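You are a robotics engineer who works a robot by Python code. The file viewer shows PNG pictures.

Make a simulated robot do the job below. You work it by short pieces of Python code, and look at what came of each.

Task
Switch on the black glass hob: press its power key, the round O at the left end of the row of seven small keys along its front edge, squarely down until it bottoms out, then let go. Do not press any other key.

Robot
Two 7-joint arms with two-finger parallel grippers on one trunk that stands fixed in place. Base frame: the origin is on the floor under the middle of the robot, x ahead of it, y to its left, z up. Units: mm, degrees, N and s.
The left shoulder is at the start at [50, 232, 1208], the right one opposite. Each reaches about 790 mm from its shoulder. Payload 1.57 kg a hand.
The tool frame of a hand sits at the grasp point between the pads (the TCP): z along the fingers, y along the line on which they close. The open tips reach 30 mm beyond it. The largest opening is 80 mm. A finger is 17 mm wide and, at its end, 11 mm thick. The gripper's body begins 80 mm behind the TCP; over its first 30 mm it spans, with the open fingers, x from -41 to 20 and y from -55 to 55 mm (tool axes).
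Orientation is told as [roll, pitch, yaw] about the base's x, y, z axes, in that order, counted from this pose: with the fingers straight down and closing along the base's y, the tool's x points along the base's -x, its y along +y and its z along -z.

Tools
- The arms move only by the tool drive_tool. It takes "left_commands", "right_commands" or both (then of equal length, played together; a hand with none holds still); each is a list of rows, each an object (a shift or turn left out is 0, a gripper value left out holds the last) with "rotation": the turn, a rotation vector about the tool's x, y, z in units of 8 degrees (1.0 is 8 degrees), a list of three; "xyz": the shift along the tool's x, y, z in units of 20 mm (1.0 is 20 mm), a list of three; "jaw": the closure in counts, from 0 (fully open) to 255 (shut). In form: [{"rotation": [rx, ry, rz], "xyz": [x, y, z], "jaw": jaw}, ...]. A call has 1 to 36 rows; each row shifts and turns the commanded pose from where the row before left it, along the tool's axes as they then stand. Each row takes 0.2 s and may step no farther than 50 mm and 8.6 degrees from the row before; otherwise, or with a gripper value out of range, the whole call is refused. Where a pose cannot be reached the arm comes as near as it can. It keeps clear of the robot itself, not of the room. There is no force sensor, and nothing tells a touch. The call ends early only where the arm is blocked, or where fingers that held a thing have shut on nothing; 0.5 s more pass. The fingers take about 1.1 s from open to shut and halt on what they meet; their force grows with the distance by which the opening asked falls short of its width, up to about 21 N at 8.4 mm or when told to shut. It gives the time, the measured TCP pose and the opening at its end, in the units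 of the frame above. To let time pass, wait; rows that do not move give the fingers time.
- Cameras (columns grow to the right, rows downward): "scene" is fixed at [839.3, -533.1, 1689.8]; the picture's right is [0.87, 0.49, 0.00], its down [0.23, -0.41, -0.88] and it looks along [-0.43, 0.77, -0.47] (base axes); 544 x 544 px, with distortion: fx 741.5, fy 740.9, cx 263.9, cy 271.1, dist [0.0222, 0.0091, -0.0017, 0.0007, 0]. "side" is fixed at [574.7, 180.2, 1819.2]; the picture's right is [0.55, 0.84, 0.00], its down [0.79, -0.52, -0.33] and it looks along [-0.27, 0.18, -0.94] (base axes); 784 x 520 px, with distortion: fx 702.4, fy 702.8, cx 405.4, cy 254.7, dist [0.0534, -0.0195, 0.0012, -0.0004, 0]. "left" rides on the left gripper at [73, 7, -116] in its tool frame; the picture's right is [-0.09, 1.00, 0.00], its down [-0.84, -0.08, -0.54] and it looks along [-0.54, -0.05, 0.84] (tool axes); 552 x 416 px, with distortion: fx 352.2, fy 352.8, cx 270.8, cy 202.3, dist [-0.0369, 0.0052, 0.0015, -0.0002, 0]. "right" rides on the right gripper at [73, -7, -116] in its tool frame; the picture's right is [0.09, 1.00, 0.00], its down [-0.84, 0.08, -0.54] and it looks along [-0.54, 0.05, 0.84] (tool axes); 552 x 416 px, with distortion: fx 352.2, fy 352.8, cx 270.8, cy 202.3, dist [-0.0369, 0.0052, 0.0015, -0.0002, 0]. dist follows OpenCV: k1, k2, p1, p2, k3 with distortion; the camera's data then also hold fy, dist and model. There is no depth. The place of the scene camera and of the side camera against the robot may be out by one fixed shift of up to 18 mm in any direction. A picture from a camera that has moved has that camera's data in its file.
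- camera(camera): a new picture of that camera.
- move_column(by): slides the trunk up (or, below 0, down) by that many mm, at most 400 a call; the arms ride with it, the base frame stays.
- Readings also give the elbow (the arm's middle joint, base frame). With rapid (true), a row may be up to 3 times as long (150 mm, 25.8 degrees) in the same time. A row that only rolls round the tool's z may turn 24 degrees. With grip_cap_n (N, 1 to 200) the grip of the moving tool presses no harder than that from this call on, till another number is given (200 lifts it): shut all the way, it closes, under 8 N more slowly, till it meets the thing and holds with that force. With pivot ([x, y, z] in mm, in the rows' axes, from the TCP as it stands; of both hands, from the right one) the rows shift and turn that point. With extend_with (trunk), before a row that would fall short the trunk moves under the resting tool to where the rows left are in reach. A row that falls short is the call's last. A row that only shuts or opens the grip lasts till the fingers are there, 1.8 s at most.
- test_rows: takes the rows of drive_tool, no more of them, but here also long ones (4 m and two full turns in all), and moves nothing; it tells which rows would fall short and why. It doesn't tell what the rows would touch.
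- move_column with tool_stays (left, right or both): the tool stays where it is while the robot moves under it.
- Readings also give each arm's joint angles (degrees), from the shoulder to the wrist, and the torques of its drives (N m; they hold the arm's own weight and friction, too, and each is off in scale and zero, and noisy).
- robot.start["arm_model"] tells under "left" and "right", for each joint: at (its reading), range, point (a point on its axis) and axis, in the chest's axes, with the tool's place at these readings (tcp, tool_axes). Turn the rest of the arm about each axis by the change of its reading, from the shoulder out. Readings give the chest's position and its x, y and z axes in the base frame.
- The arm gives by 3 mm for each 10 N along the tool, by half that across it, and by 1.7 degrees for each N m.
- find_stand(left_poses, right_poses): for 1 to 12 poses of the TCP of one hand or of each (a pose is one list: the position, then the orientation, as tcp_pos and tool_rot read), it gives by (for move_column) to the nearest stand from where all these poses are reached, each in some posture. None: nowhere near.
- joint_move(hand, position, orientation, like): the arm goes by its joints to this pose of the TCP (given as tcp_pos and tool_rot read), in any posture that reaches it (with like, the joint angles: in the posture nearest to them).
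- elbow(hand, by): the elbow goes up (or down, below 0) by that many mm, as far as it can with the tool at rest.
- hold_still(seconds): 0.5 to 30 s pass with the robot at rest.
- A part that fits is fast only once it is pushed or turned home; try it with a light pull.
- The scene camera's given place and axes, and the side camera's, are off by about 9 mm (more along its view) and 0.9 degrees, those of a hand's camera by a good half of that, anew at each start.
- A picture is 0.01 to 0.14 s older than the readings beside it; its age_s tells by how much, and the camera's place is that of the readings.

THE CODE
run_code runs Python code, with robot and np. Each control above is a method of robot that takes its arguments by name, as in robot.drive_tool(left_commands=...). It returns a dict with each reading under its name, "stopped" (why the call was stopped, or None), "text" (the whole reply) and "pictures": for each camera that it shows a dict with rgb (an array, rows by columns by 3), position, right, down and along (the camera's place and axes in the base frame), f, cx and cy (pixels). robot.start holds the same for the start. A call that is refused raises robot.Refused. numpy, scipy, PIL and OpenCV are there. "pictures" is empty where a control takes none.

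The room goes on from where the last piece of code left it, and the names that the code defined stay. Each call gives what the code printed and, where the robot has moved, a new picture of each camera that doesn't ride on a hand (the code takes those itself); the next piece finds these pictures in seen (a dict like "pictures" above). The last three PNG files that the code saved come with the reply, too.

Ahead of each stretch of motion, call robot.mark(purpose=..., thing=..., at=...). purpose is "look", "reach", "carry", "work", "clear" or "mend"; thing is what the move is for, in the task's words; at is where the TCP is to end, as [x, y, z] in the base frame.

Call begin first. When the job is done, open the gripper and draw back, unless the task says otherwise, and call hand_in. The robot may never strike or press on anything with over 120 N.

Request:
begin()

```text
The code runs in /workdir/runs/start0.
time: 0.0
left_tcp_pos: [352.9, 379.8, 1199.6]
left_tool_rot: [0.0, -0.1, 0.1]
left_finger_gap: 79.9
left_joint angles: [-6.0, 123.2, 22.0, 103.0, 125.4, -94.9, 23.0]
left_joint torques: [5.69, 7.85, 4.81, -2.6, -0.01, -0.02, -0.06]
left_elbow: [85.5, 473.1, 1373.5]
right_tcp_pos: [346.9, 14.1, 1195.3]
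right_tool_rot: [0.1, 0.0, 0.0]
right_finger_gap: 80.1
right_joint angles: [113.2, 9.1, -78.0, 91.5, -65.9, 103.9, -92.1]
right_joint torques: [10.44, 1.23, 5.06, -2.29, -0.07, -0.01, -0.03]
right_elbow: [318.7, -256.5, 1328.5]
trunk travel left (down, up): [-377.0, 66.0]
chest position: [0.2, 0.0, 1208.5]
chest axes: [[1.0, 0.0, 0.0], [0.0, 1.0, 0.0], [0.0, 0.0, 1.0]]
at 0 s; pictures: scene, side
```

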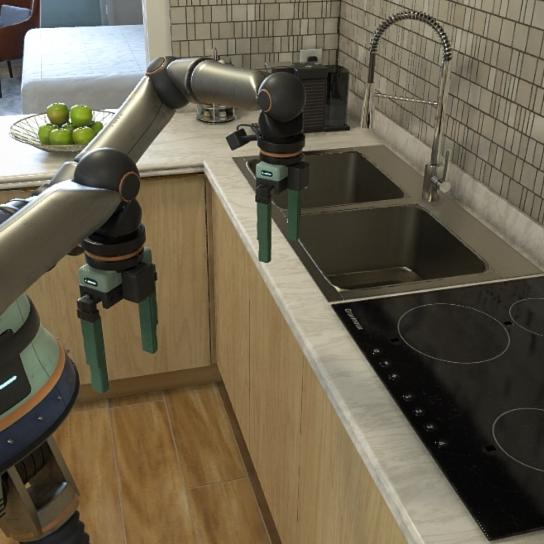

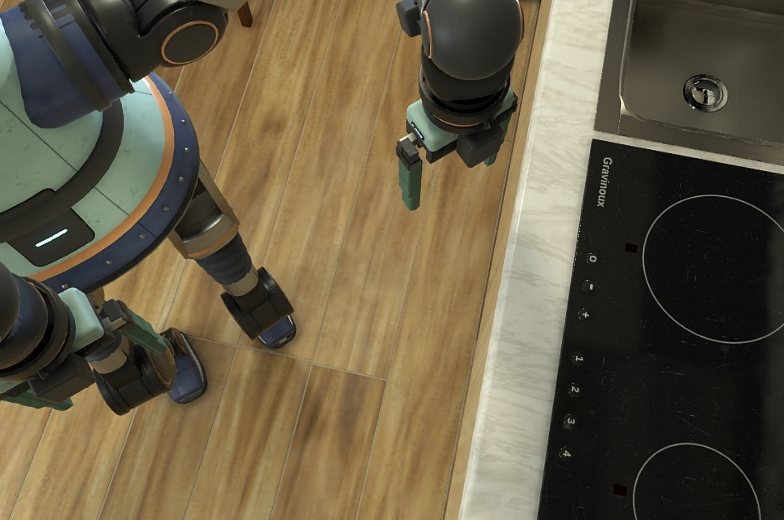

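```python
from PIL import Image
import cv2
print(robot.start.keys())
P = robot.start['pictures']
for k,v in P.items():
    print(k, {a:b for a,b in v.items() if a!='rgb'})
print(robot.start['arm_model'])
def crop(rgb, box, s, name):
    im = Image.fromarray(rgb).crop(box); im = im.resize((im.width*s, im.height*s), Image.BICUBIC); im.save(name)
crop(P['side']['rgb'], (530,230,650,480), 5, 'a.png')
crop(P['scene']['rgb'], (350,330,470,470), 7, 'b.png')
L = robot.camera(camera='left'); R = robot.camera(camera='right')
print(L['text'])
Image.fromarray(np.hstack([L['pictures']['left']['rgb'],R['pictures']['right']['rgb']])).save('c.png')
```

```text
dict_keys(['stopped', 'text', 'time', 'left_tcp_pos', 'left_tool_rot', 'left_finger_gap', 'left_joint angles', 'left_joint torques', 'left_elbow', 'right_tcp_pos', 'right_tool_rot', 'right_finger_gap', 'right_joint angles', 'right_joint torques', 'right_elbow', 'trunk travel left (down, up)', 'chest position', 'chest axes', 'pictures', 'arm_model'])
scene {'position': array([ 839.3, -533.1, 1689.8]), 'right': array([0.8696, 0.4937, 0.    ]), 'down': array([ 0.2335, -0.4112, -0.8811]), 'along': array([-0.435 ,  0.7662, -0.4729]), 'f': 741.5, 'cx': 263.9, 'cy': 271.1, 'fy': 740.9, 'dist': array([ 0.0222,  0.0091, -0.0017,  0.0007,  0.    ]), 'model': 'radial', 'age_s': 0.095}
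right {'position': array([ 273.4,    8. , 1310.2]), 'right': array([-0.0911,  0.9959,  0.002 ]), 'down': array([0.8365, 0.0754, 0.5427]), 'along': array([ 0.5403,  0.0511, -0.8399]), 'f': 352.2, 'cx': 270.8, 'cy': 202.3, 'fy': 352.8, 'dist': array([-0.0369,  0.0052,  0.0015, -0.0002,  0.    ]), 'model': 'radial', 'age_s': 0.085}
left {'position': array([ 281.3,  385.4, 1313.9]), 'right': array([9.140e-02, 9.958e-01, 3.000e-04]), 'down': array([ 0.8358, -0.0769,  0.5436]), 'along': array([ 0.5414, -0.0495, -0.8393]), 'f': 352.2, 'cx': 270.8, 'cy': 202.3, 'fy': 352.8, 'dist': array([-0.0369,  0.0052,  0.0015, -0.0002,  0.    ]), 'model': 'radial', 'age_s': 0.086}
side {'position': array([ 574.7,  180.2, 1819.2]), 'right': array([0.5464, 0.8375, 0.    ]), 'down': array([ 0.7912, -0.5162, -0.328 ]), 'along': array([-0.2747,  0.1792, -0.9447]), 'f': 702.4, 'cx': 405.4, 'cy': 254.7, 'fy': 702.8, 'dist': array([ 0.0534, -0.0195,  0.0012, -0.0004,  0.    ]), 'model': 'radial', 'age_s': 0.087}
{'left': {'at': [-6.05, 123.17, 22.01, 103.0, 125.44, -94.9, 22.99], 'range': [[-66.0, 170.0], [-23.0, 147.0], [-147.0, 147.0], [2.0, 144.0], [-164.0, 164.0], [-115.0, 115.0], [-172.0, 172.0]], 'point': [[50.0, 167.7, 0.0], [50.0, 232.1, 0.0], [55.1, 306.0, 48.1], [86.1, 474.5, 164.5], [175.2, 454.5, 184.0], [353.0, 379.3, 200.7], [353.1, 379.3, 145.7]], 'axis': [[0.0, -1.0, 0.0], [0.9944, 0.0, -0.1054], [-0.0576, -0.8371, -0.5441], [0.2909, 0.5072, -0.8112], [-0.9176, 0.3881, -0.0864], [-0.3895, -0.921, -0.0008], [-0.0013, -0.0003, 1.0]], 'slides': [False, False, False, False, False, False, False], 'tcp': [353.3, 379.3, -9.3], 'tool_axes': [[-1.0, -0.0011, -0.0013], [-0.0011, 1.0, 0.0003], [0.0013, 0.0003, -1.0]]}, 'right': {'at': [113.23, 9.12, -78.0, 91.53, -65.93, 103.89, -92.13], 'range':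 [[-66.0, 170.0], [-23.0, 147.0], [-147.0, 147.0], [2.0, 144.0], [-164.0, 164.0], [-115.0, 115.0], [-172.0, 172.0]], 'point': [[50.0, -167.7, 0.0], [50.0, -232.1, 0.0], [130.2, -246.1, 34.4], [318.4, -259.4, 119.7], [339.9, -173.7, 149.7], [346.9, 14.3, 196.5], [346.9, 14.4, 141.5]], 'axis': [[0.0, -1.0, 0.0], [0.3944, 0.0, -0.9189], [0.9073, -0.1584, 0.3895], [-0.4161, -0.2052, 0.8859], [0.0362, 0.9697, 0.2417], [-0.9993, 0.0374, -0.0003], [0.0004, 0.0017, -1.0]], 'slides': [False, False, False, False, False, False, False], 'tcp': [347.0, 14.6, -13.5], 'tool_axes': [[-1.0, 0.0003, -0.0004], [0.0003, 1.0, 0.0017], [0.0004, 0.0017, -1.0]]}}
taken
at 0 s; pictures: a.png, b.png, c.png
```

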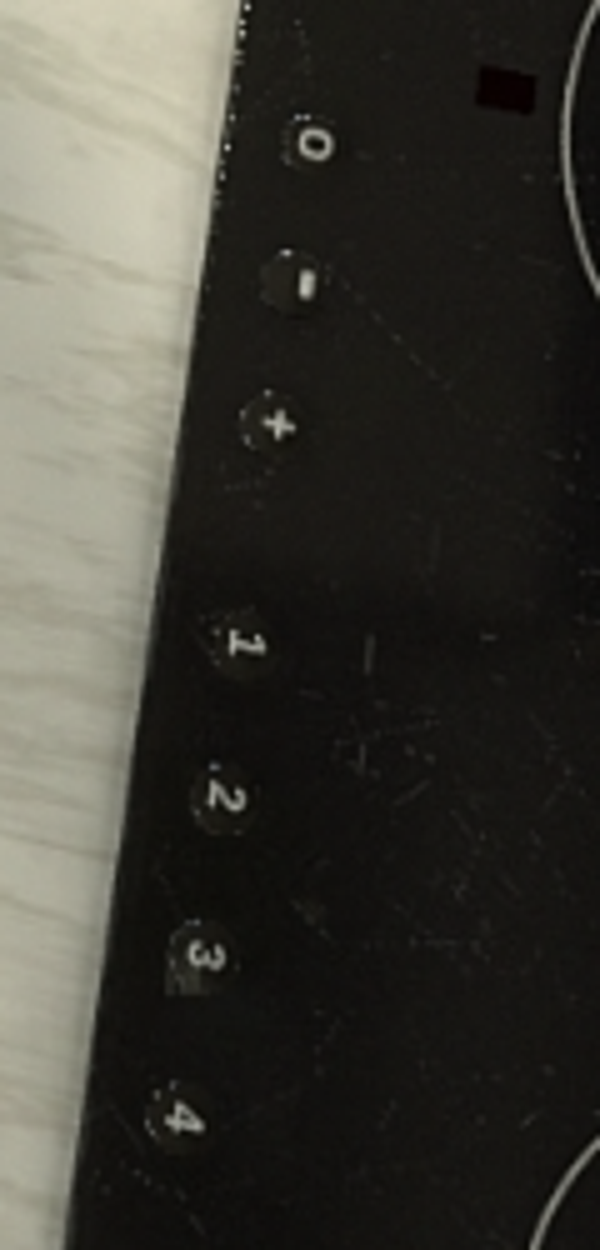

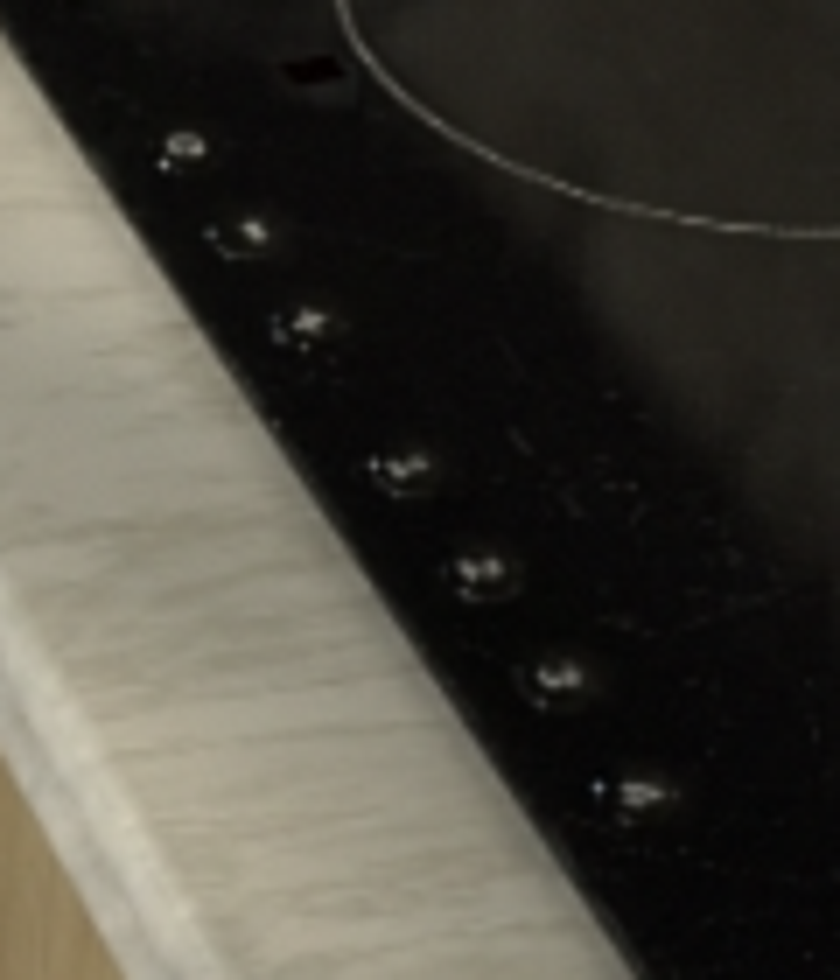

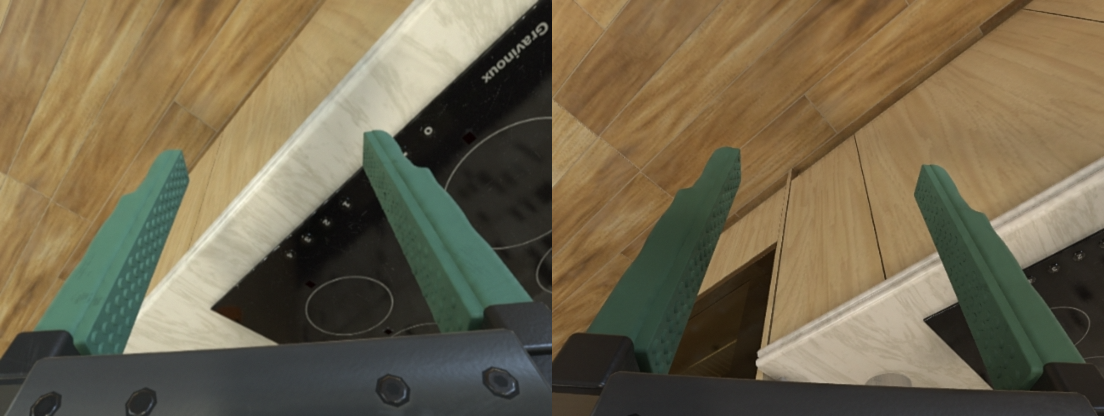

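```python
L0=L['pictures']['left']; R0=R['pictures']['right']
def K(c): return np.array([[c['f'],0,c['cx']],[0,c.get('fy',c['f']),c['cy']],[0,0,1]])
def ray(c,uv):
    p=cv2.undistortPoints(np.array([[uv]],float),K(c),np.array(c['dist'],float))[0,0]
    d=p[0]*np.array(c['right'])+p[1]*np.array(c['down'])+np.array(c['along'])
    return np.array(c['position'],float), d/np.linalg.norm(d)
def proj(c,X):
    Rm=np.array([c['right'],c['down'],c['along']]); q=(np.atleast_2d(X)-c['position'])@Rm.T
    return cv2.projectPoints(q,np.zeros(3),np.zeros(3),K(c),np.array(c['dist'],float))[0][:,0]
def tri(obs):
    A=np.zeros((3,3));b=np.zeros(3);rs=[ray(c,uv) for c,uv in obs]
    for o,d in rs:
        M=np.eye(3)-np.outer(d,d);A+=M;b+=M@o
    X=np.linalg.solve(A,b)
    return X,[round(float(np.linalg.norm(np.cross(X-o,d))),1) for o,d in rs]
sd=[(316,144),(307,285),(279,424),(246,643),(227,800),(206,957),(185,1117)]
sc=[(185,146),(253,231),(309,321),(405,466),(480,570),(559,677),(642,794)]
sd=[(530+(x+.5)/5-.5,230+(y+.5)/5-.5) for x,y in sd]
sc=[(350+(x+.5)/7-.5,330+(y+.5)/7-.5) for x,y in sc]
for a,b in zip(sd,sc):
    X,e=tri([(P['side'],a),(P['scene'],b)]); print(X.round(1),e, proj(L0,X).round(1), proj(R0,X).round(1))
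crop(L0['rgb'],(270,100,480,280),5,'a.png')
crop(R0['rgb'],(360,220,552,340),5,'b.png')
crop(P['side']['rgb'],(380,60,540,230),6,'c.png')
```

```text
[454.6 564.8 908. ] [0.7, 0.7] [[430.  128.9]] [[661.7 185. ]]
[484.6 538.  907.5] [0.3, 0.3] [[405.2 152.9]] [[630.6 201.6]]
[511.2 507.9 907.6] [0.5, 0.5] [[379.9 173.2]] [[600.7 215.4]]
[552.5 464.6 907. ] [0.3, 0.3] [[346.  201.9]] [[558.2 235.6]]
[581.7 435.4 907.3] [0.1, 0.1] [[325.  220.7]] [[530.8 249.5]]
[610.  406.8 907.8] [0.4, 0.4] [[305.6 238. ]] [[505.2 262.5]]
[638.2 379.  906.6] [0.6, 0.6] [[288.  253.2]] [[480.7 274. ]]
at 0 s; pictures: a.png, b.png, c.png
```

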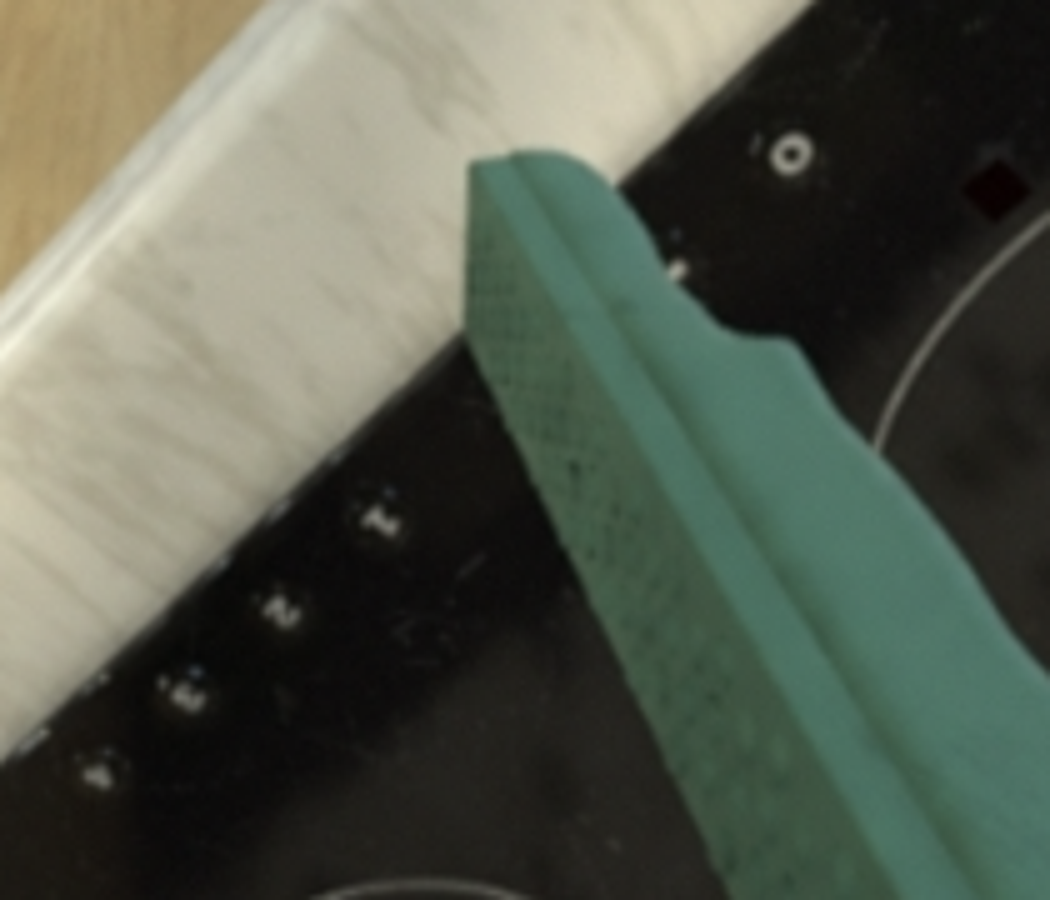

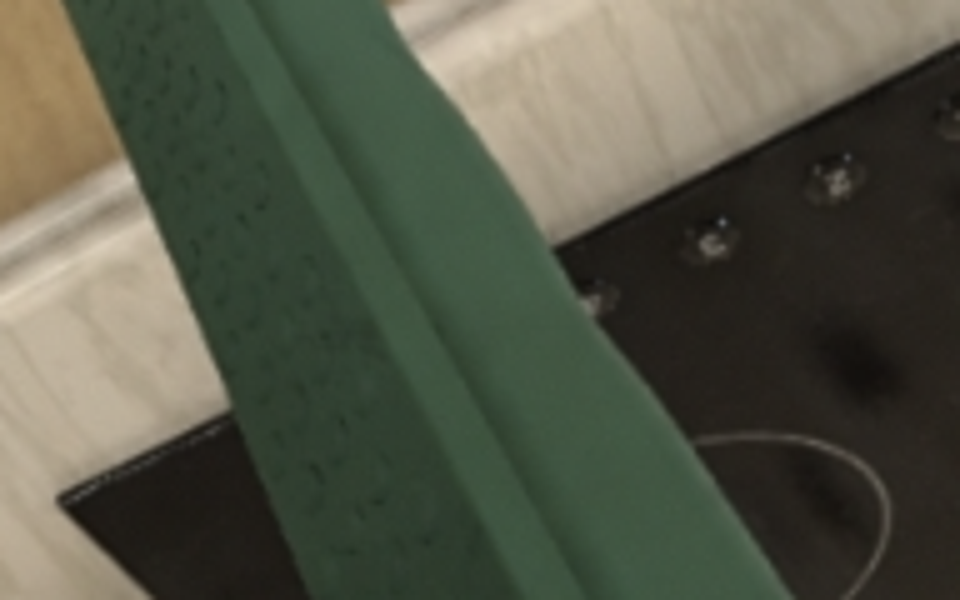

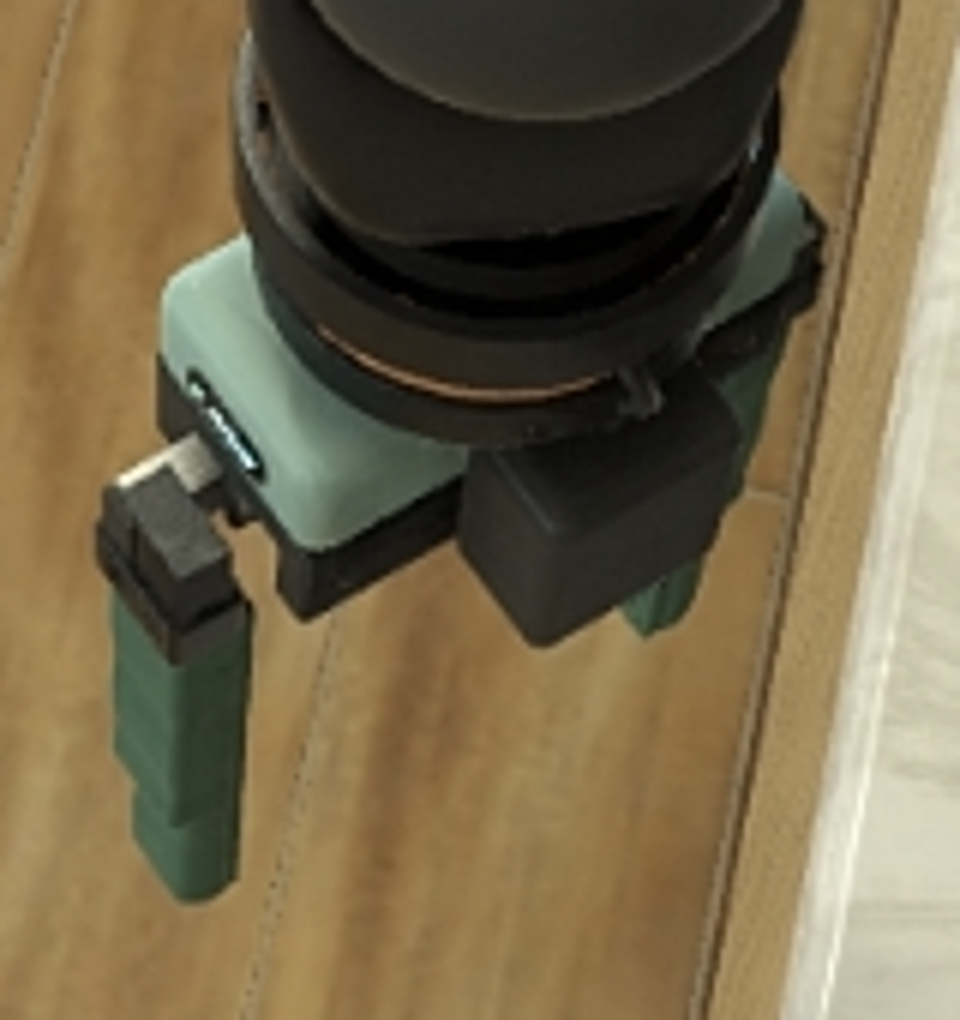

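```python
from scipy.spatial.transform import Rotation as Ro
R00=np.diag([-1.,1,-1])
def Rtool(rpy): return Ro.from_euler('xyz',rpy,degrees=True).as_matrix()@R00
def rows_to(p0,rpy0,p1,rpy1,n,jaw=None,ease=True):
    p0=np.array(p0,float);p1=np.array(p1,float);Ra=Rtool(rpy0);Rb=Rtool(rpy1)
    rv=Ro.from_matrix(Ra.T@Rb).as_rotvec()
    t=np.linspace(0,1,n+1); s=(1-np.cos(np.pi*t))/2 if ease else t
    rows=[]
    for i in range(n):
        Ri=Ra@Ro.from_rotvec(rv*s[i]).as_matrix()
        r={'xyz':(Ri.T@((p1-p0)*(s[i+1]-s[i]))/20).tolist(),'rotation':(np.degrees(rv*(s[i+1]-s[i]))/8).tolist()}
        if jaw is not None: r['jaw']=jaw
        rows.append(r)
    return rows
X,e=tri([(P['side'],sd[0]),(P['scene'],sc[0]),(L0,(427.7,130.1))]);print(X,e)
s=robot.start
hover=[454,563,985]
rows=rows_to(s['left_tcp_pos'],s['left_tool_rot'],hover,[0,0,0],12,jaw=255)
print(robot.test_rows(left_commands=rows+rows_to(hover,[0,0,0],[454,563,925],[0,0,0],4))['text'])
```

```text
[455.25477047 562.72930637 909.62541015] [1.4, 0.8, 1.2]
every row is in reach
at 0 s; pictures: scene, side
```

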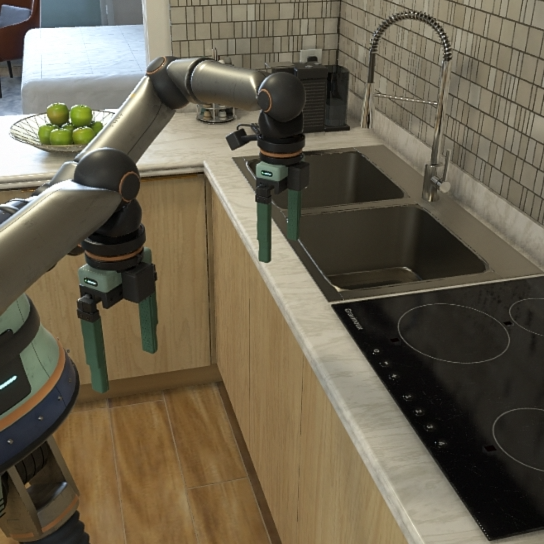

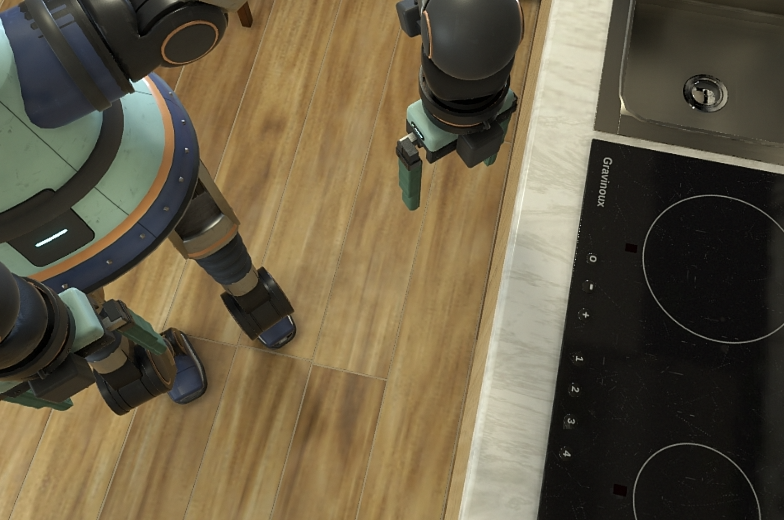

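```python
from PIL import ImageDraw
def overlay(c,box,sca,polys,col='red'):
    im=Image.fromarray(c['rgb']).crop(box); im=im.resize((im.width*sca,im.height*sca),Image.BICUBIC); d=ImageDraw.Draw(im)
    for pl in polys:
        uv=(proj(c,np.array(pl,float))+.5-np.array(box[:2]))*sca
        if len(uv)==1: d.ellipse([uv[0,0]-2,uv[0,1]-2,uv[0,0]+2,uv[0,1]+2],fill=col)
        else: d.line([tuple(u) for u in uv]+[tuple(uv[0])],fill=col)
    return im
def tips(p,rpy,gap):
    Rm=Rtool(rpy);out=[]
    for sg in (1,-1):
        out.append([np.array(p)+Rm@np.array([x,sg*(gap/2+y),30]) for x,y in ((-8.5,0),(8.5,0),(8.5,11),(-8.5,11))])
    return out
tl=tips(s['left_tcp_pos'],s['left_tool_rot'],80); tr=tips(s['right_tcp_pos'],s['right_tool_rot'],80)
def hcat(ims,name):
    W=sum(i.width for i in ims);H=max(i.height for i in ims);o=Image.new('RGB',(W,H));x=0
    for i in ims:o.paste(i,(x,0));x+=i.width
    o.save(name)
hcat([overlay(P['scene'],(240,190,320,280),7,tl),overlay(P['scene'],(80,320,170,410),7,tr)],'a.png')
hcat([overlay(P['side'],(390,130,510,225),6,tl),overlay(P['side'],(40,310,190,425),5,tr)],'b.png')
overlay(L0,(120,100,440,240),4,tl).save('c.png')
```

```text
at 0 s; pictures: a.png, b.png, c.png
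```

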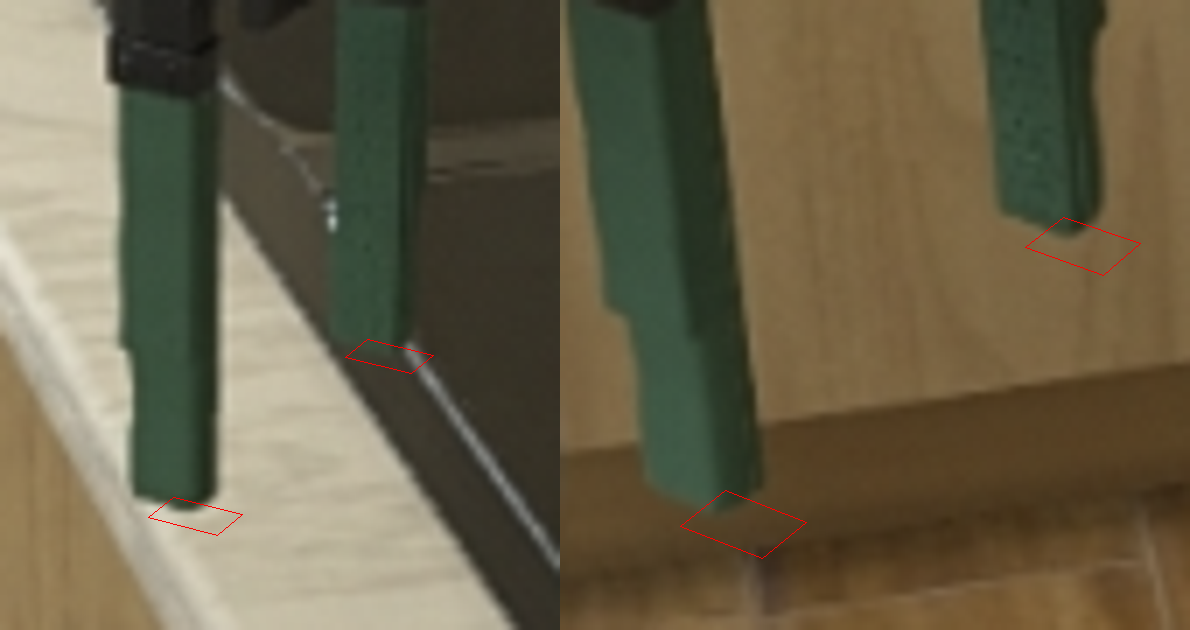

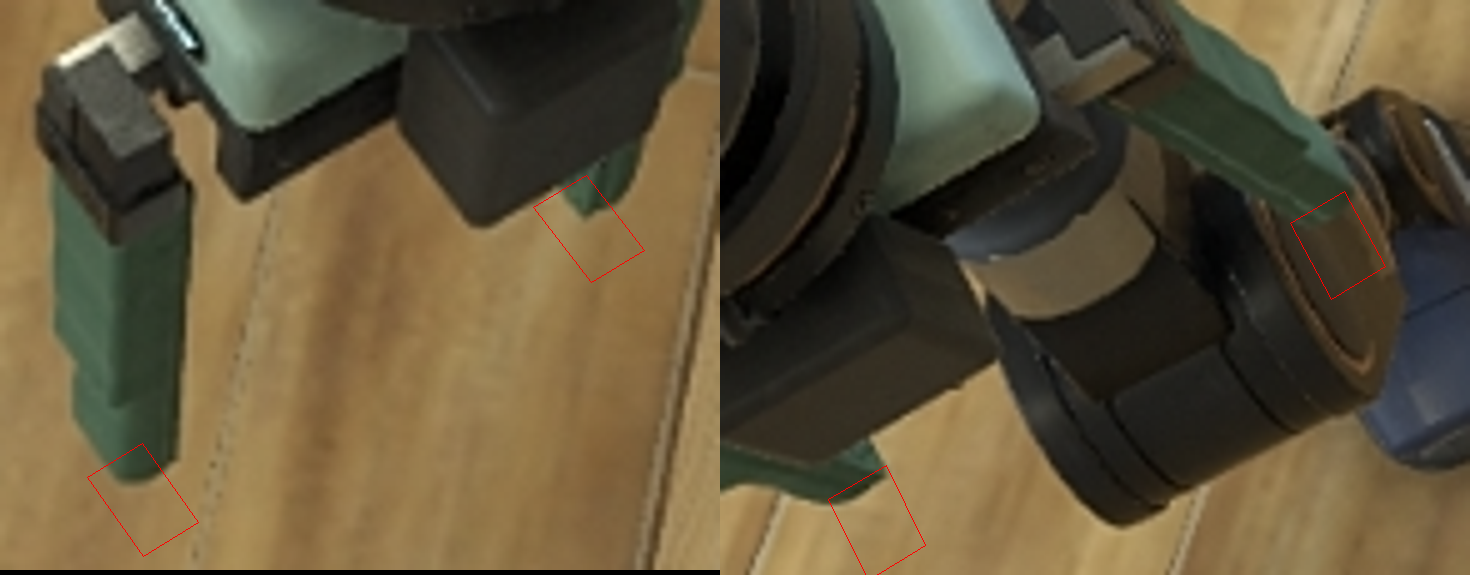

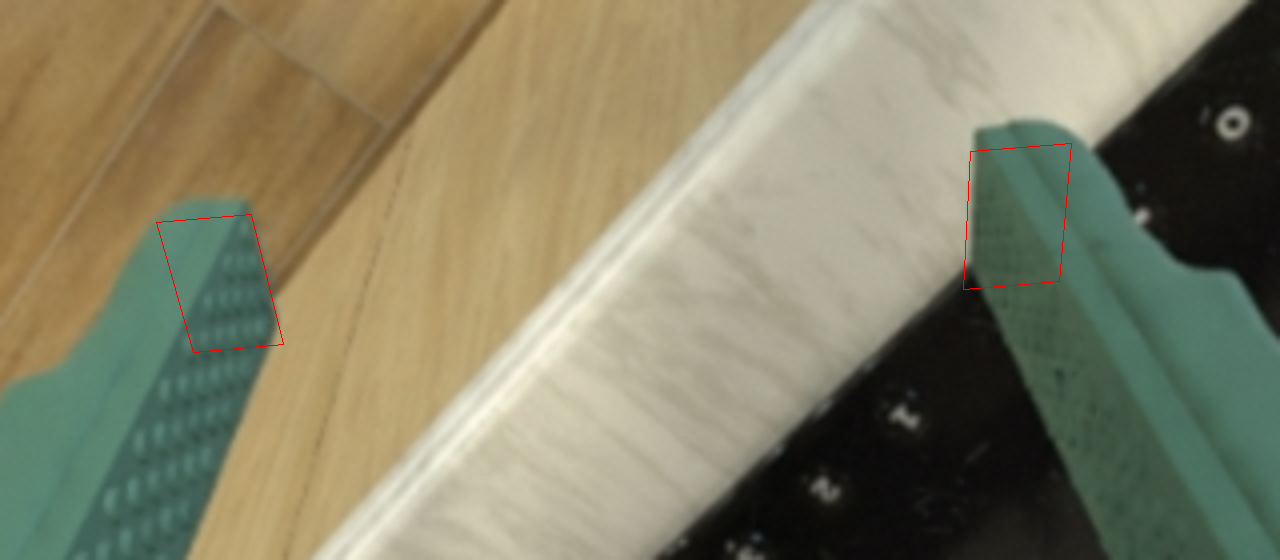

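```python
from scipy.optimize import least_squares
def un(box,sca,x,y,xo=0): return (box[0]+(x-xo+.5)/sca-.5, box[1]+(y+.5)/sca-.5)
def adj(c,p):
    Rm=np.array([c['right'],c['down'],c['along']]).T
    U,_,Vt=np.linalg.svd(Rm);Rm=U@Vt
    R2=Rm@Ro.from_rotvec(np.radians(p[3:6])).as_matrix()
    d=dict(c);d['position']=c['position']+Rm@p[:3];d['right'],d['down'],d['along']=R2.T
    return d
def tp(st,h,x,y,z): return np.array(st[h+'_tcp_pos'])+Rtool(st[h+'_tool_rot'])@np.array([x,y,z])
cams={'scene':(0,P['scene']),'side':(1,P['side']),'L0':(2,L0),'R0':(3,R0)}
obs=[]
for i in range(7):
    obs+= [('side',i,sd[i],.4),('scene',i,sc[i],.4)]
for i,(x,y) in {0:(791,153),3:(381,521),4:(281,611),5:(187,697),6:(98,776)}.items(): obs.append(('L0',i,un((270,100),5,x,y),.4))
for i,(x,y) in {4:(838,183),5:(711,246)}.items(): obs.append(('R0',i,un((360,220),5,x,y),.6))
known=[('scene',tp(s,'left',8.5,40,30),un((240,190),7,331,337),.8),('scene',tp(s,'left',-8.5,40,30),un((240,190),7,392,352),.8),
('scene',tp(s,'left',-8.5,-40,30),un((240,190),7,217,494),.8),
('scene',tp(s,'right',8.5,40,30),un((80,320),7,1000,211,560),.8),('scene',tp(s,'right',-8.5,40,30),un((80,320),7,1072,238,560),.8),('scene',tp(s,'right',-8.5,-40,30),un((80,320),7,764,484,560),.8),
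('side',tp(s,'left',-8.5,40,30),un((390,130),6,586,218),.8),('side',tp(s,'left',-8.5,-40,30),un((390,130),6,180,460),1.0),
('side',tp(s,'right',-8.5,-40,30),un((40,310),5,885,474,720),1.2),('side',tp(s,'right',-8.5,40,30),un((40,310),5,1322,222,720),1.5),
('L0',tp(s,'left',8.5,40,30),un((120,100),4,976,130),1),('L0',tp(s,'left',-8.5,40,30),un((120,100),4,972,265),1),
('L0',tp(s,'left',8.5,-40,30),un((120,100),4,248,201),1),('L0',tp(s,'left',-8.5,-40,30),un((120,100),4,278,325),1.2)]
pts0=np.array([tri([(P['side'],a),(P['scene'],b)])[0] for a,b in zip(sd,sc)])
pri=np.array([[10,10,12,.6,.6,.6]]*2+[[3,3,4,.35,.35,.35]]*2)
def ba(pts0):
    def f(v):
        cp=v[:24].reshape(4,6);pt=v[24:].reshape(-1,3);C={k:adj(c,cp[i]) for k,(i,c) in cams.items()}
        r=[(cp/pri).ravel()]
        for k,i,uv,sg in obs: r.append((proj(C[k],pt[i])[0]-uv)/sg)
        for k,X,uv,sg in known: r.append((proj(C[k],X)[0]-uv)/sg)
        return np.concatenate(r)
    so=least_squares(f,np.r_[np.zeros(24),pts0.ravel()],loss='soft_l1',f_scale=2)
    cov=np.linalg.inv(so.jac.T@so.jac)
    cp=so.x[:24].reshape(4,6)
    print(cp.round(2));print(so.x[24:].reshape(-1,3).round(1));print('sd',np.sqrt(np.diag(cov))[24:27].round(1));print(so.fun[24:].round(1))
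    return {k:adj(c,cp[i]) for k,(i,c) in cams.items()},so.x[24:].reshape(-1,3),cp
C,pts,cp=ba(pts0)
```

```text
[[ 8.55  1.7  -3.55 -0.17 -0.2  -0.47]
 [ 1.1  10.44  4.19 -0.03  0.13 -0.66]
 [ 0.12  1.08  2.15 -0.28 -0.15  0.36]
 [ 0.32 -1.71  0.3   0.21  0.02 -0.18]]
[[462.  562.  906.6]
 [492.3 535.6 906.4]
 [518.9 505.9 906.6]
 [560.6 463.  906.5]
 [589.7 434.9 905.8]
 [618.2 406.6 906.2]
 [646.5 378.6 905.9]]
sd [1.3 2.  2.5]
[ 0.1  0.2 -0.6  0.2 -0.1 -0.   0.1  0.   0.1  0.1 -0.2 -0.  -0.2  0.1
  0.4 -0.3 -0.1 -0.8  0.6  0.2  0.1 -0.4  0.1  0.4  0.1  0.6 -0.5 -0.2
  0.2  0.2 -0.  -0.3 -0.2  0.3 -0.3  0.2  0.3 -0.2 -0.2 -0.2  0.2  0.
 -0.7 -0.2  0.1  0.1  0.7 -0.4 -1.1  0.2 -0.2  0.4  1.2 -0.3 -0.5  0.6
  1.  -0.6  0.8 -0.4 -2.6  1.1  0.1 -0.5 -0.5  0.8 -0.1 -1.1  0.8  0.9]
at 0 s; pictures: none, as the robot has not moved
```

```python
hover=[461,561,972]
robot.mark(purpose='reach',thing='power key O of the hob',at=hover)
r1=robot.drive_tool(left_commands=rows_to(s['left_tcp_pos'],s['left_tool_rot'],hover,[0,0,0],12,jaw=255))
print(r1['text'])
L1=robot.camera(camera='left')['pictures']['left']
S1=robot.camera(camera='scene')['pictures']['scene']
crop(L1['rgb'],(0,0,552,416),2,'a.png')
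t1=tips(r1['left_tcp_pos'],r1['left_tool_rot'],0)
overlay(adj(L1,cp[2]),(190,70,350,220),6,t1+[[p] for p in pts]).save('b.png')
overlay(adj(S1,cp[0]),(340,290,430,390),9,t1+[[p] for p in pts]).save('c.png')
```

```text
time: 2.9
left_tcp_pos: [461.5, 559.0, 971.7]
left_tool_rot: [0.0, -0.1, 0.0]
left_finger_gap: 0.2
left_joint angles: [-60.8, 122.6, 27.1, 58.1, 125.1, -68.7, -14.8]
left_joint torques: [10.5, 4.79, 3.41, -2.33, -0.08, 0.07, -0.01]
left_elbow: [204.3, 473.3, 1276.3]
right_tcp_pos: [346.9, 14.1, 1195.3]
right_tool_rot: [0.1, 0.0, 0.0]
right_finger_gap: 80.1
right_joint angles: [113.2, 9.1, -78.0, 91.5, -65.9, 103.9, -92.1]
right_joint torques: [10.18, 1.06, 5.04, -2.33, -0.07, 0.0, -0.03]
right_elbow: [318.7, -256.5, 1328.5]
left joints allow a turn about the tool's z of: [160.0, -200.0]
trunk travel left (down, up): [-377.0, 66.0]
chest position: [0.2, 0.0, 1208.5]
chest axes: [[1.0, 0.0, 0.0], [0.0, 1.0, 0.0], [0.0, 0.0, 1.0]]
at 3 s; pictures: scene, side, a.png, b.png, c.png
```

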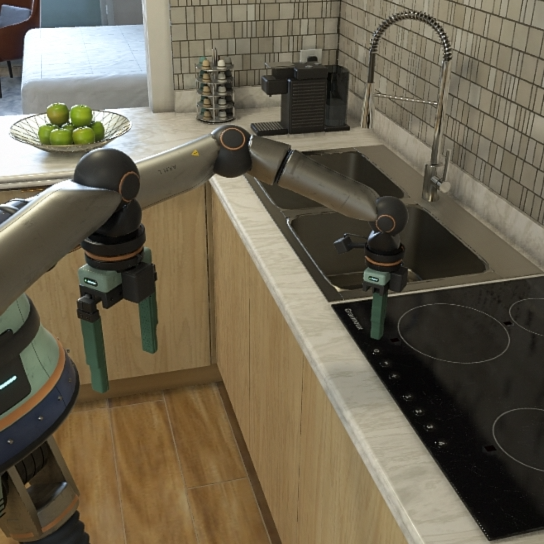

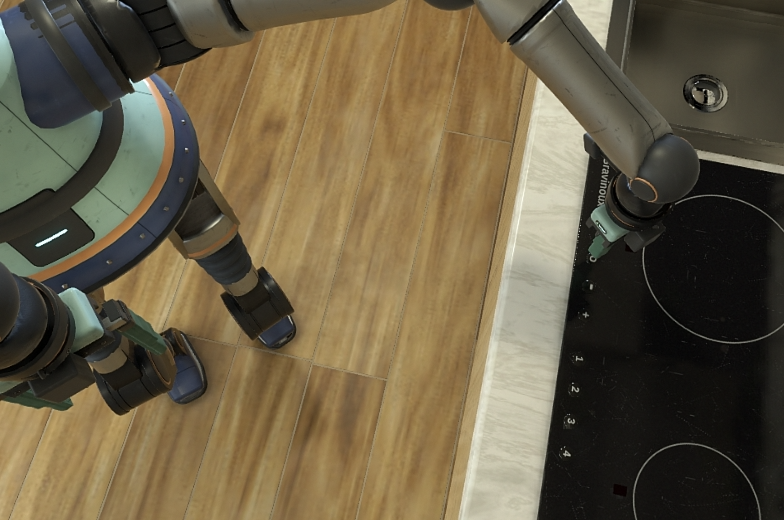

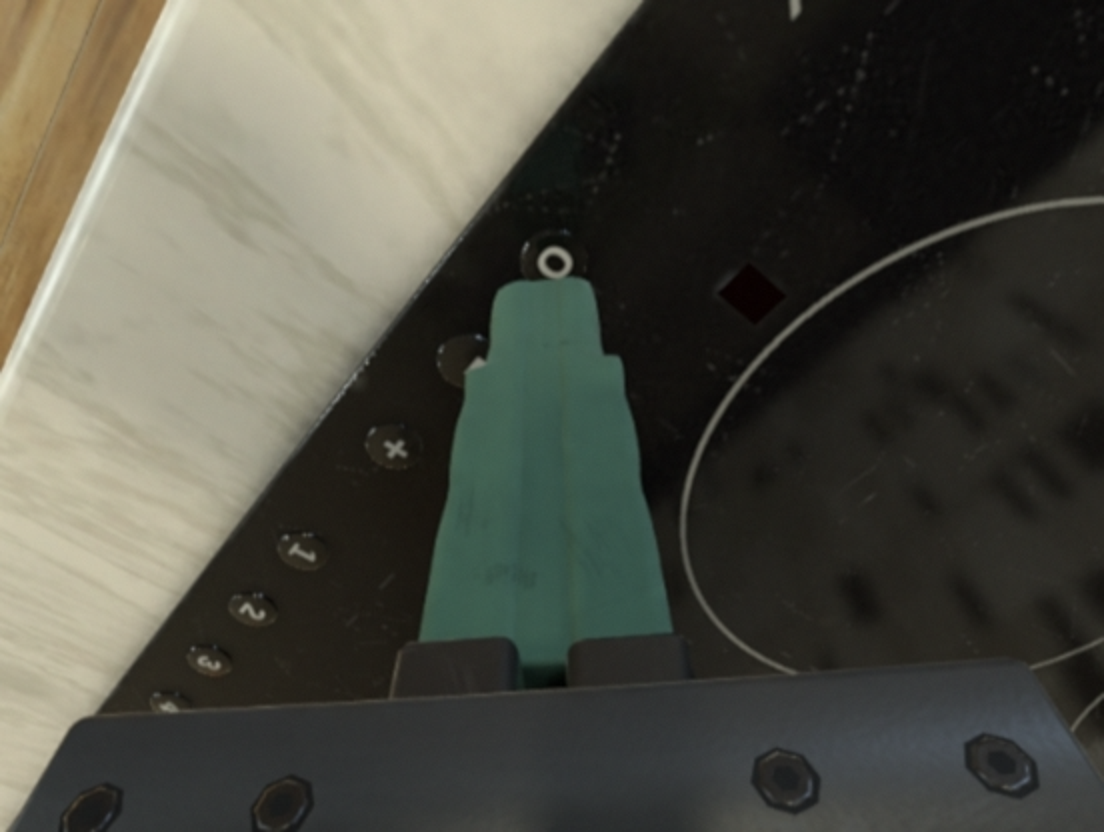

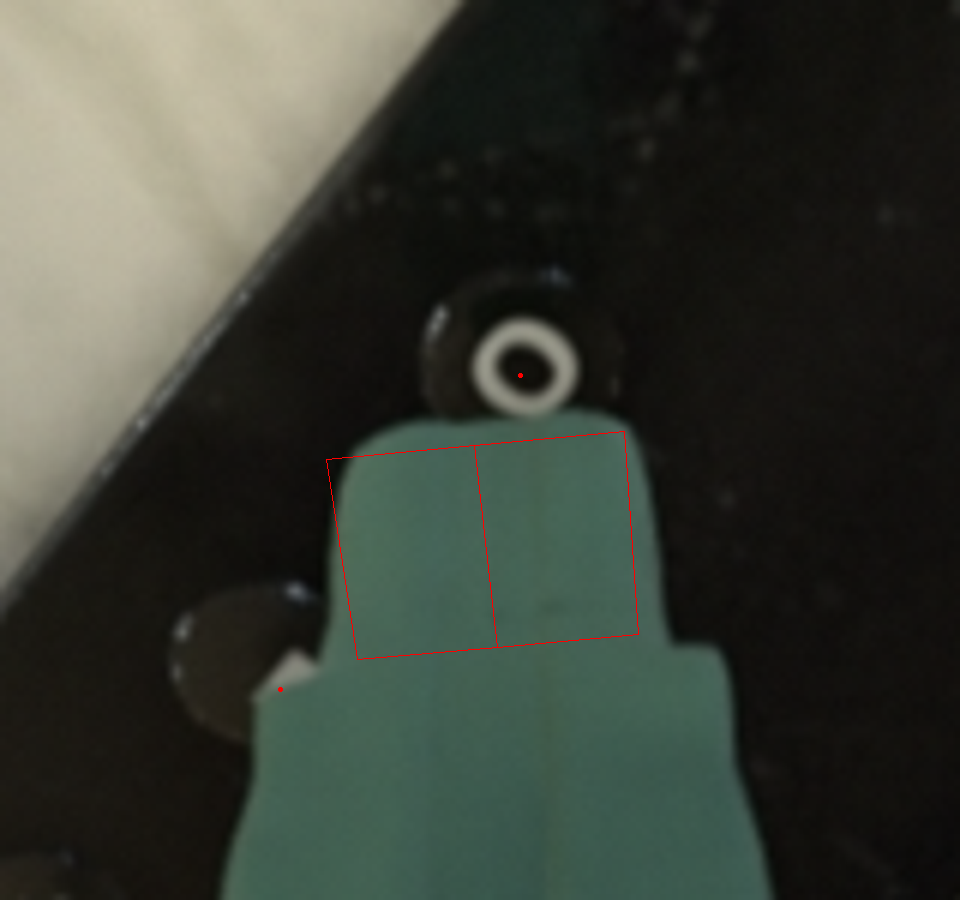

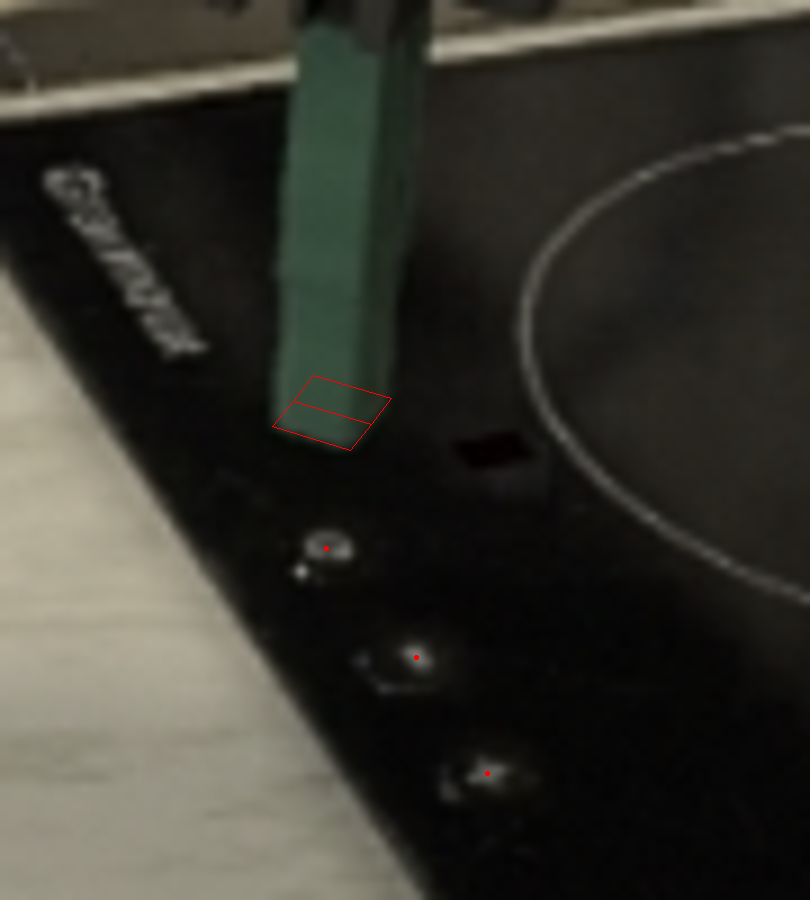

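```python
cams['L1']=(2,L1)
obs.append(('L1',0,un((190,70),6,525,367),.5))
for i,(x,y) in {2:(396,449),3:(303,552),4:(253,610),5:(209,662)}.items(): obs.append(('L1',i,un((0,0),2,x,y),.8))
known.append(('L1',tp(r1,'left',8.5,0,30),un((190,70),6,480,420),1.))
known.append(('scene',tp(r1,'left',0,-11,30),un((340,290),9,314,437),.8))
C,pts,cp=ba(pts)
print(tri([(L0,un((270,100),5,791,153)),(L1,un((190,70),6,525,367))]))
g=(255*(L1['rgb']/255.)**0.5).astype(np.uint8)
crop(g,(90,190,230,350),6,'a.png')
# the glass: the small display
for nm,o in {'disp':[(C['L1'],un((0,0),2,751,293)),(C['L0'],un((270,100),5,997,190)),(C['side'],un((530,230),5,506,90)),(C['scene'],un((350,330),7,313,70))]}.items(): print(nm,tri(o))
print(robot.test_rows(left_commands=rows_to(r1['left_tcp_pos'],r1['left_tool_rot'],[461.5,562,927],[0,0,0],6))['text'])
```

```text
[[ 9.39  1.13 -4.73 -0.2  -0.24 -0.46]
 [ 0.81 10.29  4.09 -0.04  0.16 -0.69]
 [-0.13  1.63  2.09 -0.18 -0.09  0.3 ]
 [ 0.31 -1.85  0.35  0.23  0.02 -0.19]]
[[461.8 562.4 905.9]
 [492.2 536.1 905.7]
 [519.  506.4 906. ]
 [560.7 463.5 905.7]
 [589.8 435.3 905.1]
 [618.3 407.1 905.4]
 [646.7 379.1 905.2]]
sd [0.6 0.3 1.1]
[-0.1  0.1 -0.7  0.2 -0.1 -0.1  0.2  0.   0.4  0.1  0.  -0.1 -0.   0.2
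  0.6 -0.3 -0.2 -0.8  0.6  0.2  0.1 -0.4  0.1  0.5  0.1  0.6 -0.5 -0.2
  0.1  0.2  0.2 -0.3 -0.2  0.2 -0.3  0.1  0.3 -0.2 -0.2 -0.2  0.2 -0.
  0.1  0.1 -0.3 -0.3 -0.4 -0.2  0.1  0.2  0.   0.2 -0.7 -0.2  0.1  0.1
  0.6 -0.4 -1.1  0.2 -0.2  0.4  1.3 -0.4 -0.5  0.7  1.  -0.6  0.8 -0.4
 -2.6  1.   0.2 -1.  -0.3  0.3  0.2 -1.8  0.9  0.3 -0.7  3.6 -0.5 -0.1]
(array([457.74246763, 562.9877513 , 906.51206581]), [0.9, 0.9])
disp (array([477.04035776, 616.58961842, 904.19247534]), [0.2, 0.1, 0.2, 0.4])
every row is in reach
at 3 s; pictures: scene, side, a.png
```

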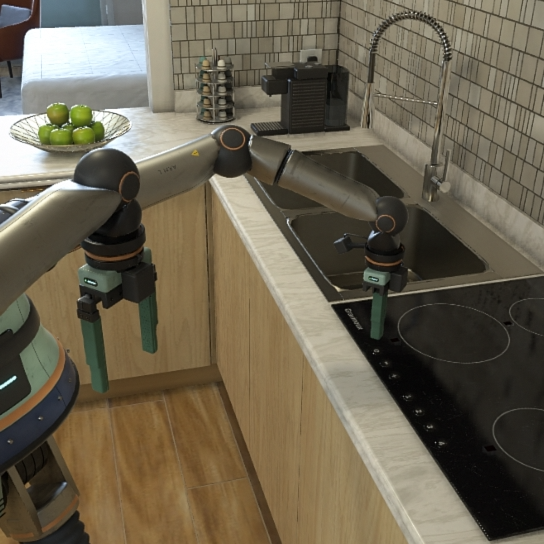

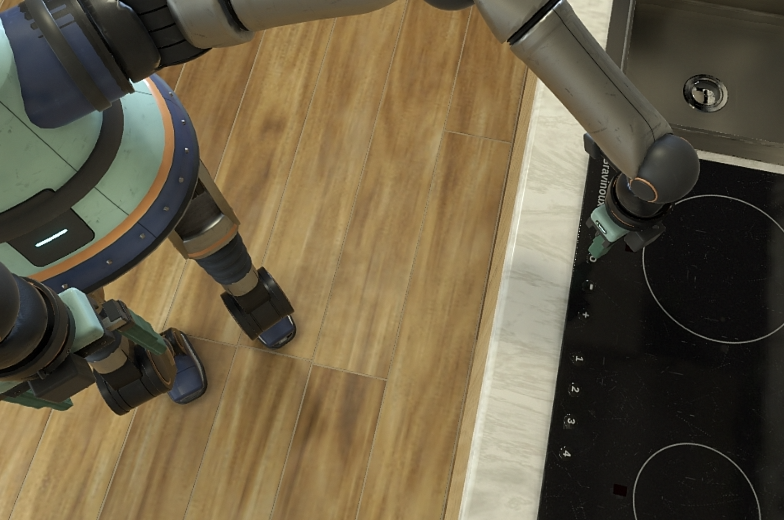

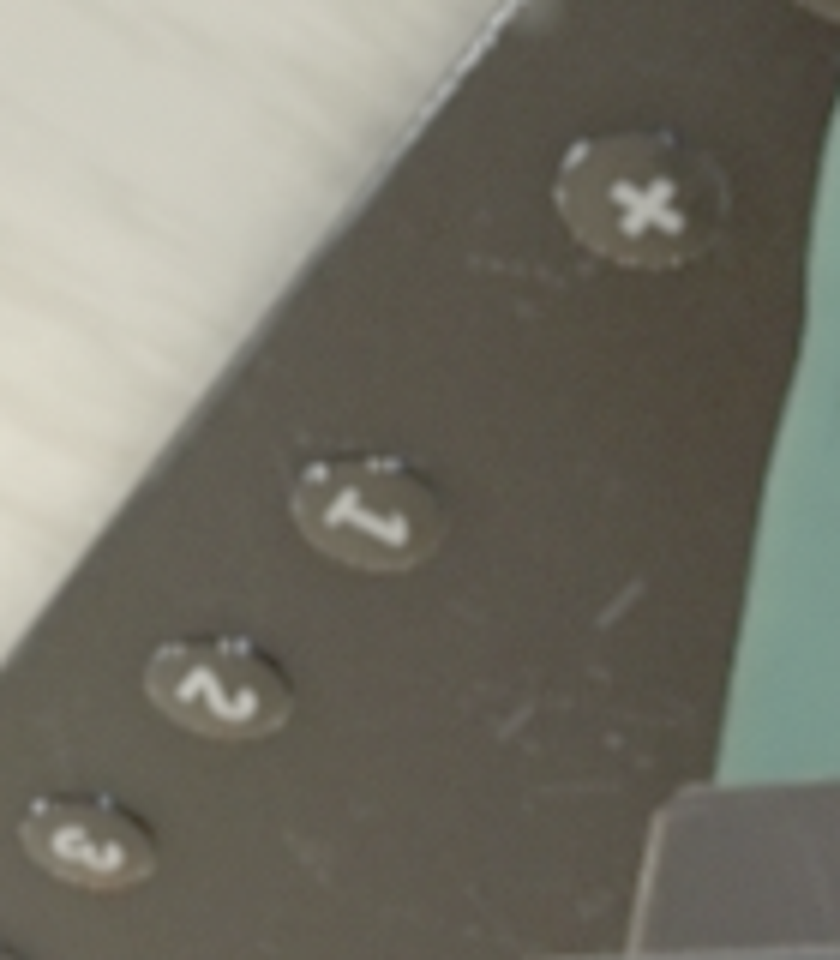

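```python
robot.mark(purpose='work',thing='power key O of the hob',at=[461.2,562,934])
dz=[4,8,9,6,4,3,2.5,2,2,1.2]; dy=[.6,1.,.9,.3,0,0,0,0,0,0]
rows=[{'xyz':[0,y/20,z/20]} for y,z in zip(dy,dz)]
r2=robot.drive_tool(left_commands=rows)
print(r2['text'])
L2=robot.camera(camera='left')['pictures']['left']
S2=robot.camera(camera='scene')['pictures']['scene']
crop(L2['rgb'],(0,0,552,416),2,'a.png')
t2=tips(r2['left_tcp_pos'],r2['left_tool_rot'],0)
overlay(adj(S2,cp[0]),(340,290,430,390),9,t2+[[p] for p in pts]).save('c.png')
print(proj(adj(L2,cp[2]),pts)*2+.5)
```

```text
time: 5.1
left_tcp_pos: [460.2, 562.9, 935.9]
left_tool_rot: [0.1, -0.2, 0.0]
left_finger_gap: 0.2
left_joint angles: [-65.8, 126.6, 20.0, 54.9, 135.3, -61.9, -19.4]
left_joint torques: [6.26, 4.27, 2.05, -1.56, 0.39, 0.62, -0.08]
left_elbow: [223.6, 464.4, 1267.4]
right_tcp_pos: [346.5, 12.7, 1193.2]
right_tool_rot: [0.2, -0.1, 0.0]
right_finger_gap: 80.1
right_joint angles: [113.2, 9.1, -78.0, 91.6, -66.0, 103.8, -92.1]
right_joint torques: [9.94, 1.76, 4.88, -1.93, -0.16, -0.11, 0.0]
right_elbow: [318.7, -256.5, 1328.5]
left joints allow a turn about the tool's z of: [150.0, -200.0]
trunk travel left (down, up): [-377.0, 66.0]
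chest position: [-1.0, -0.6, 1209.1]
chest axes: [[1.0, 0.0, 0.0011], [0.0, 1.0, 0.0011], [-0.0011, -0.0011, 1.0]]
[[546.10421569 320.0219766 ]
 [454.04721655 437.17354421]
 [364.03173498 525.25150961]
 [262.5125742  633.04986704]
 [210.62554584 692.39395762]
 [164.70771433 744.58109088]
 [125.95105151 788.10352974]]
at 5 s; pictures: scene, side, a.png, c.png
```

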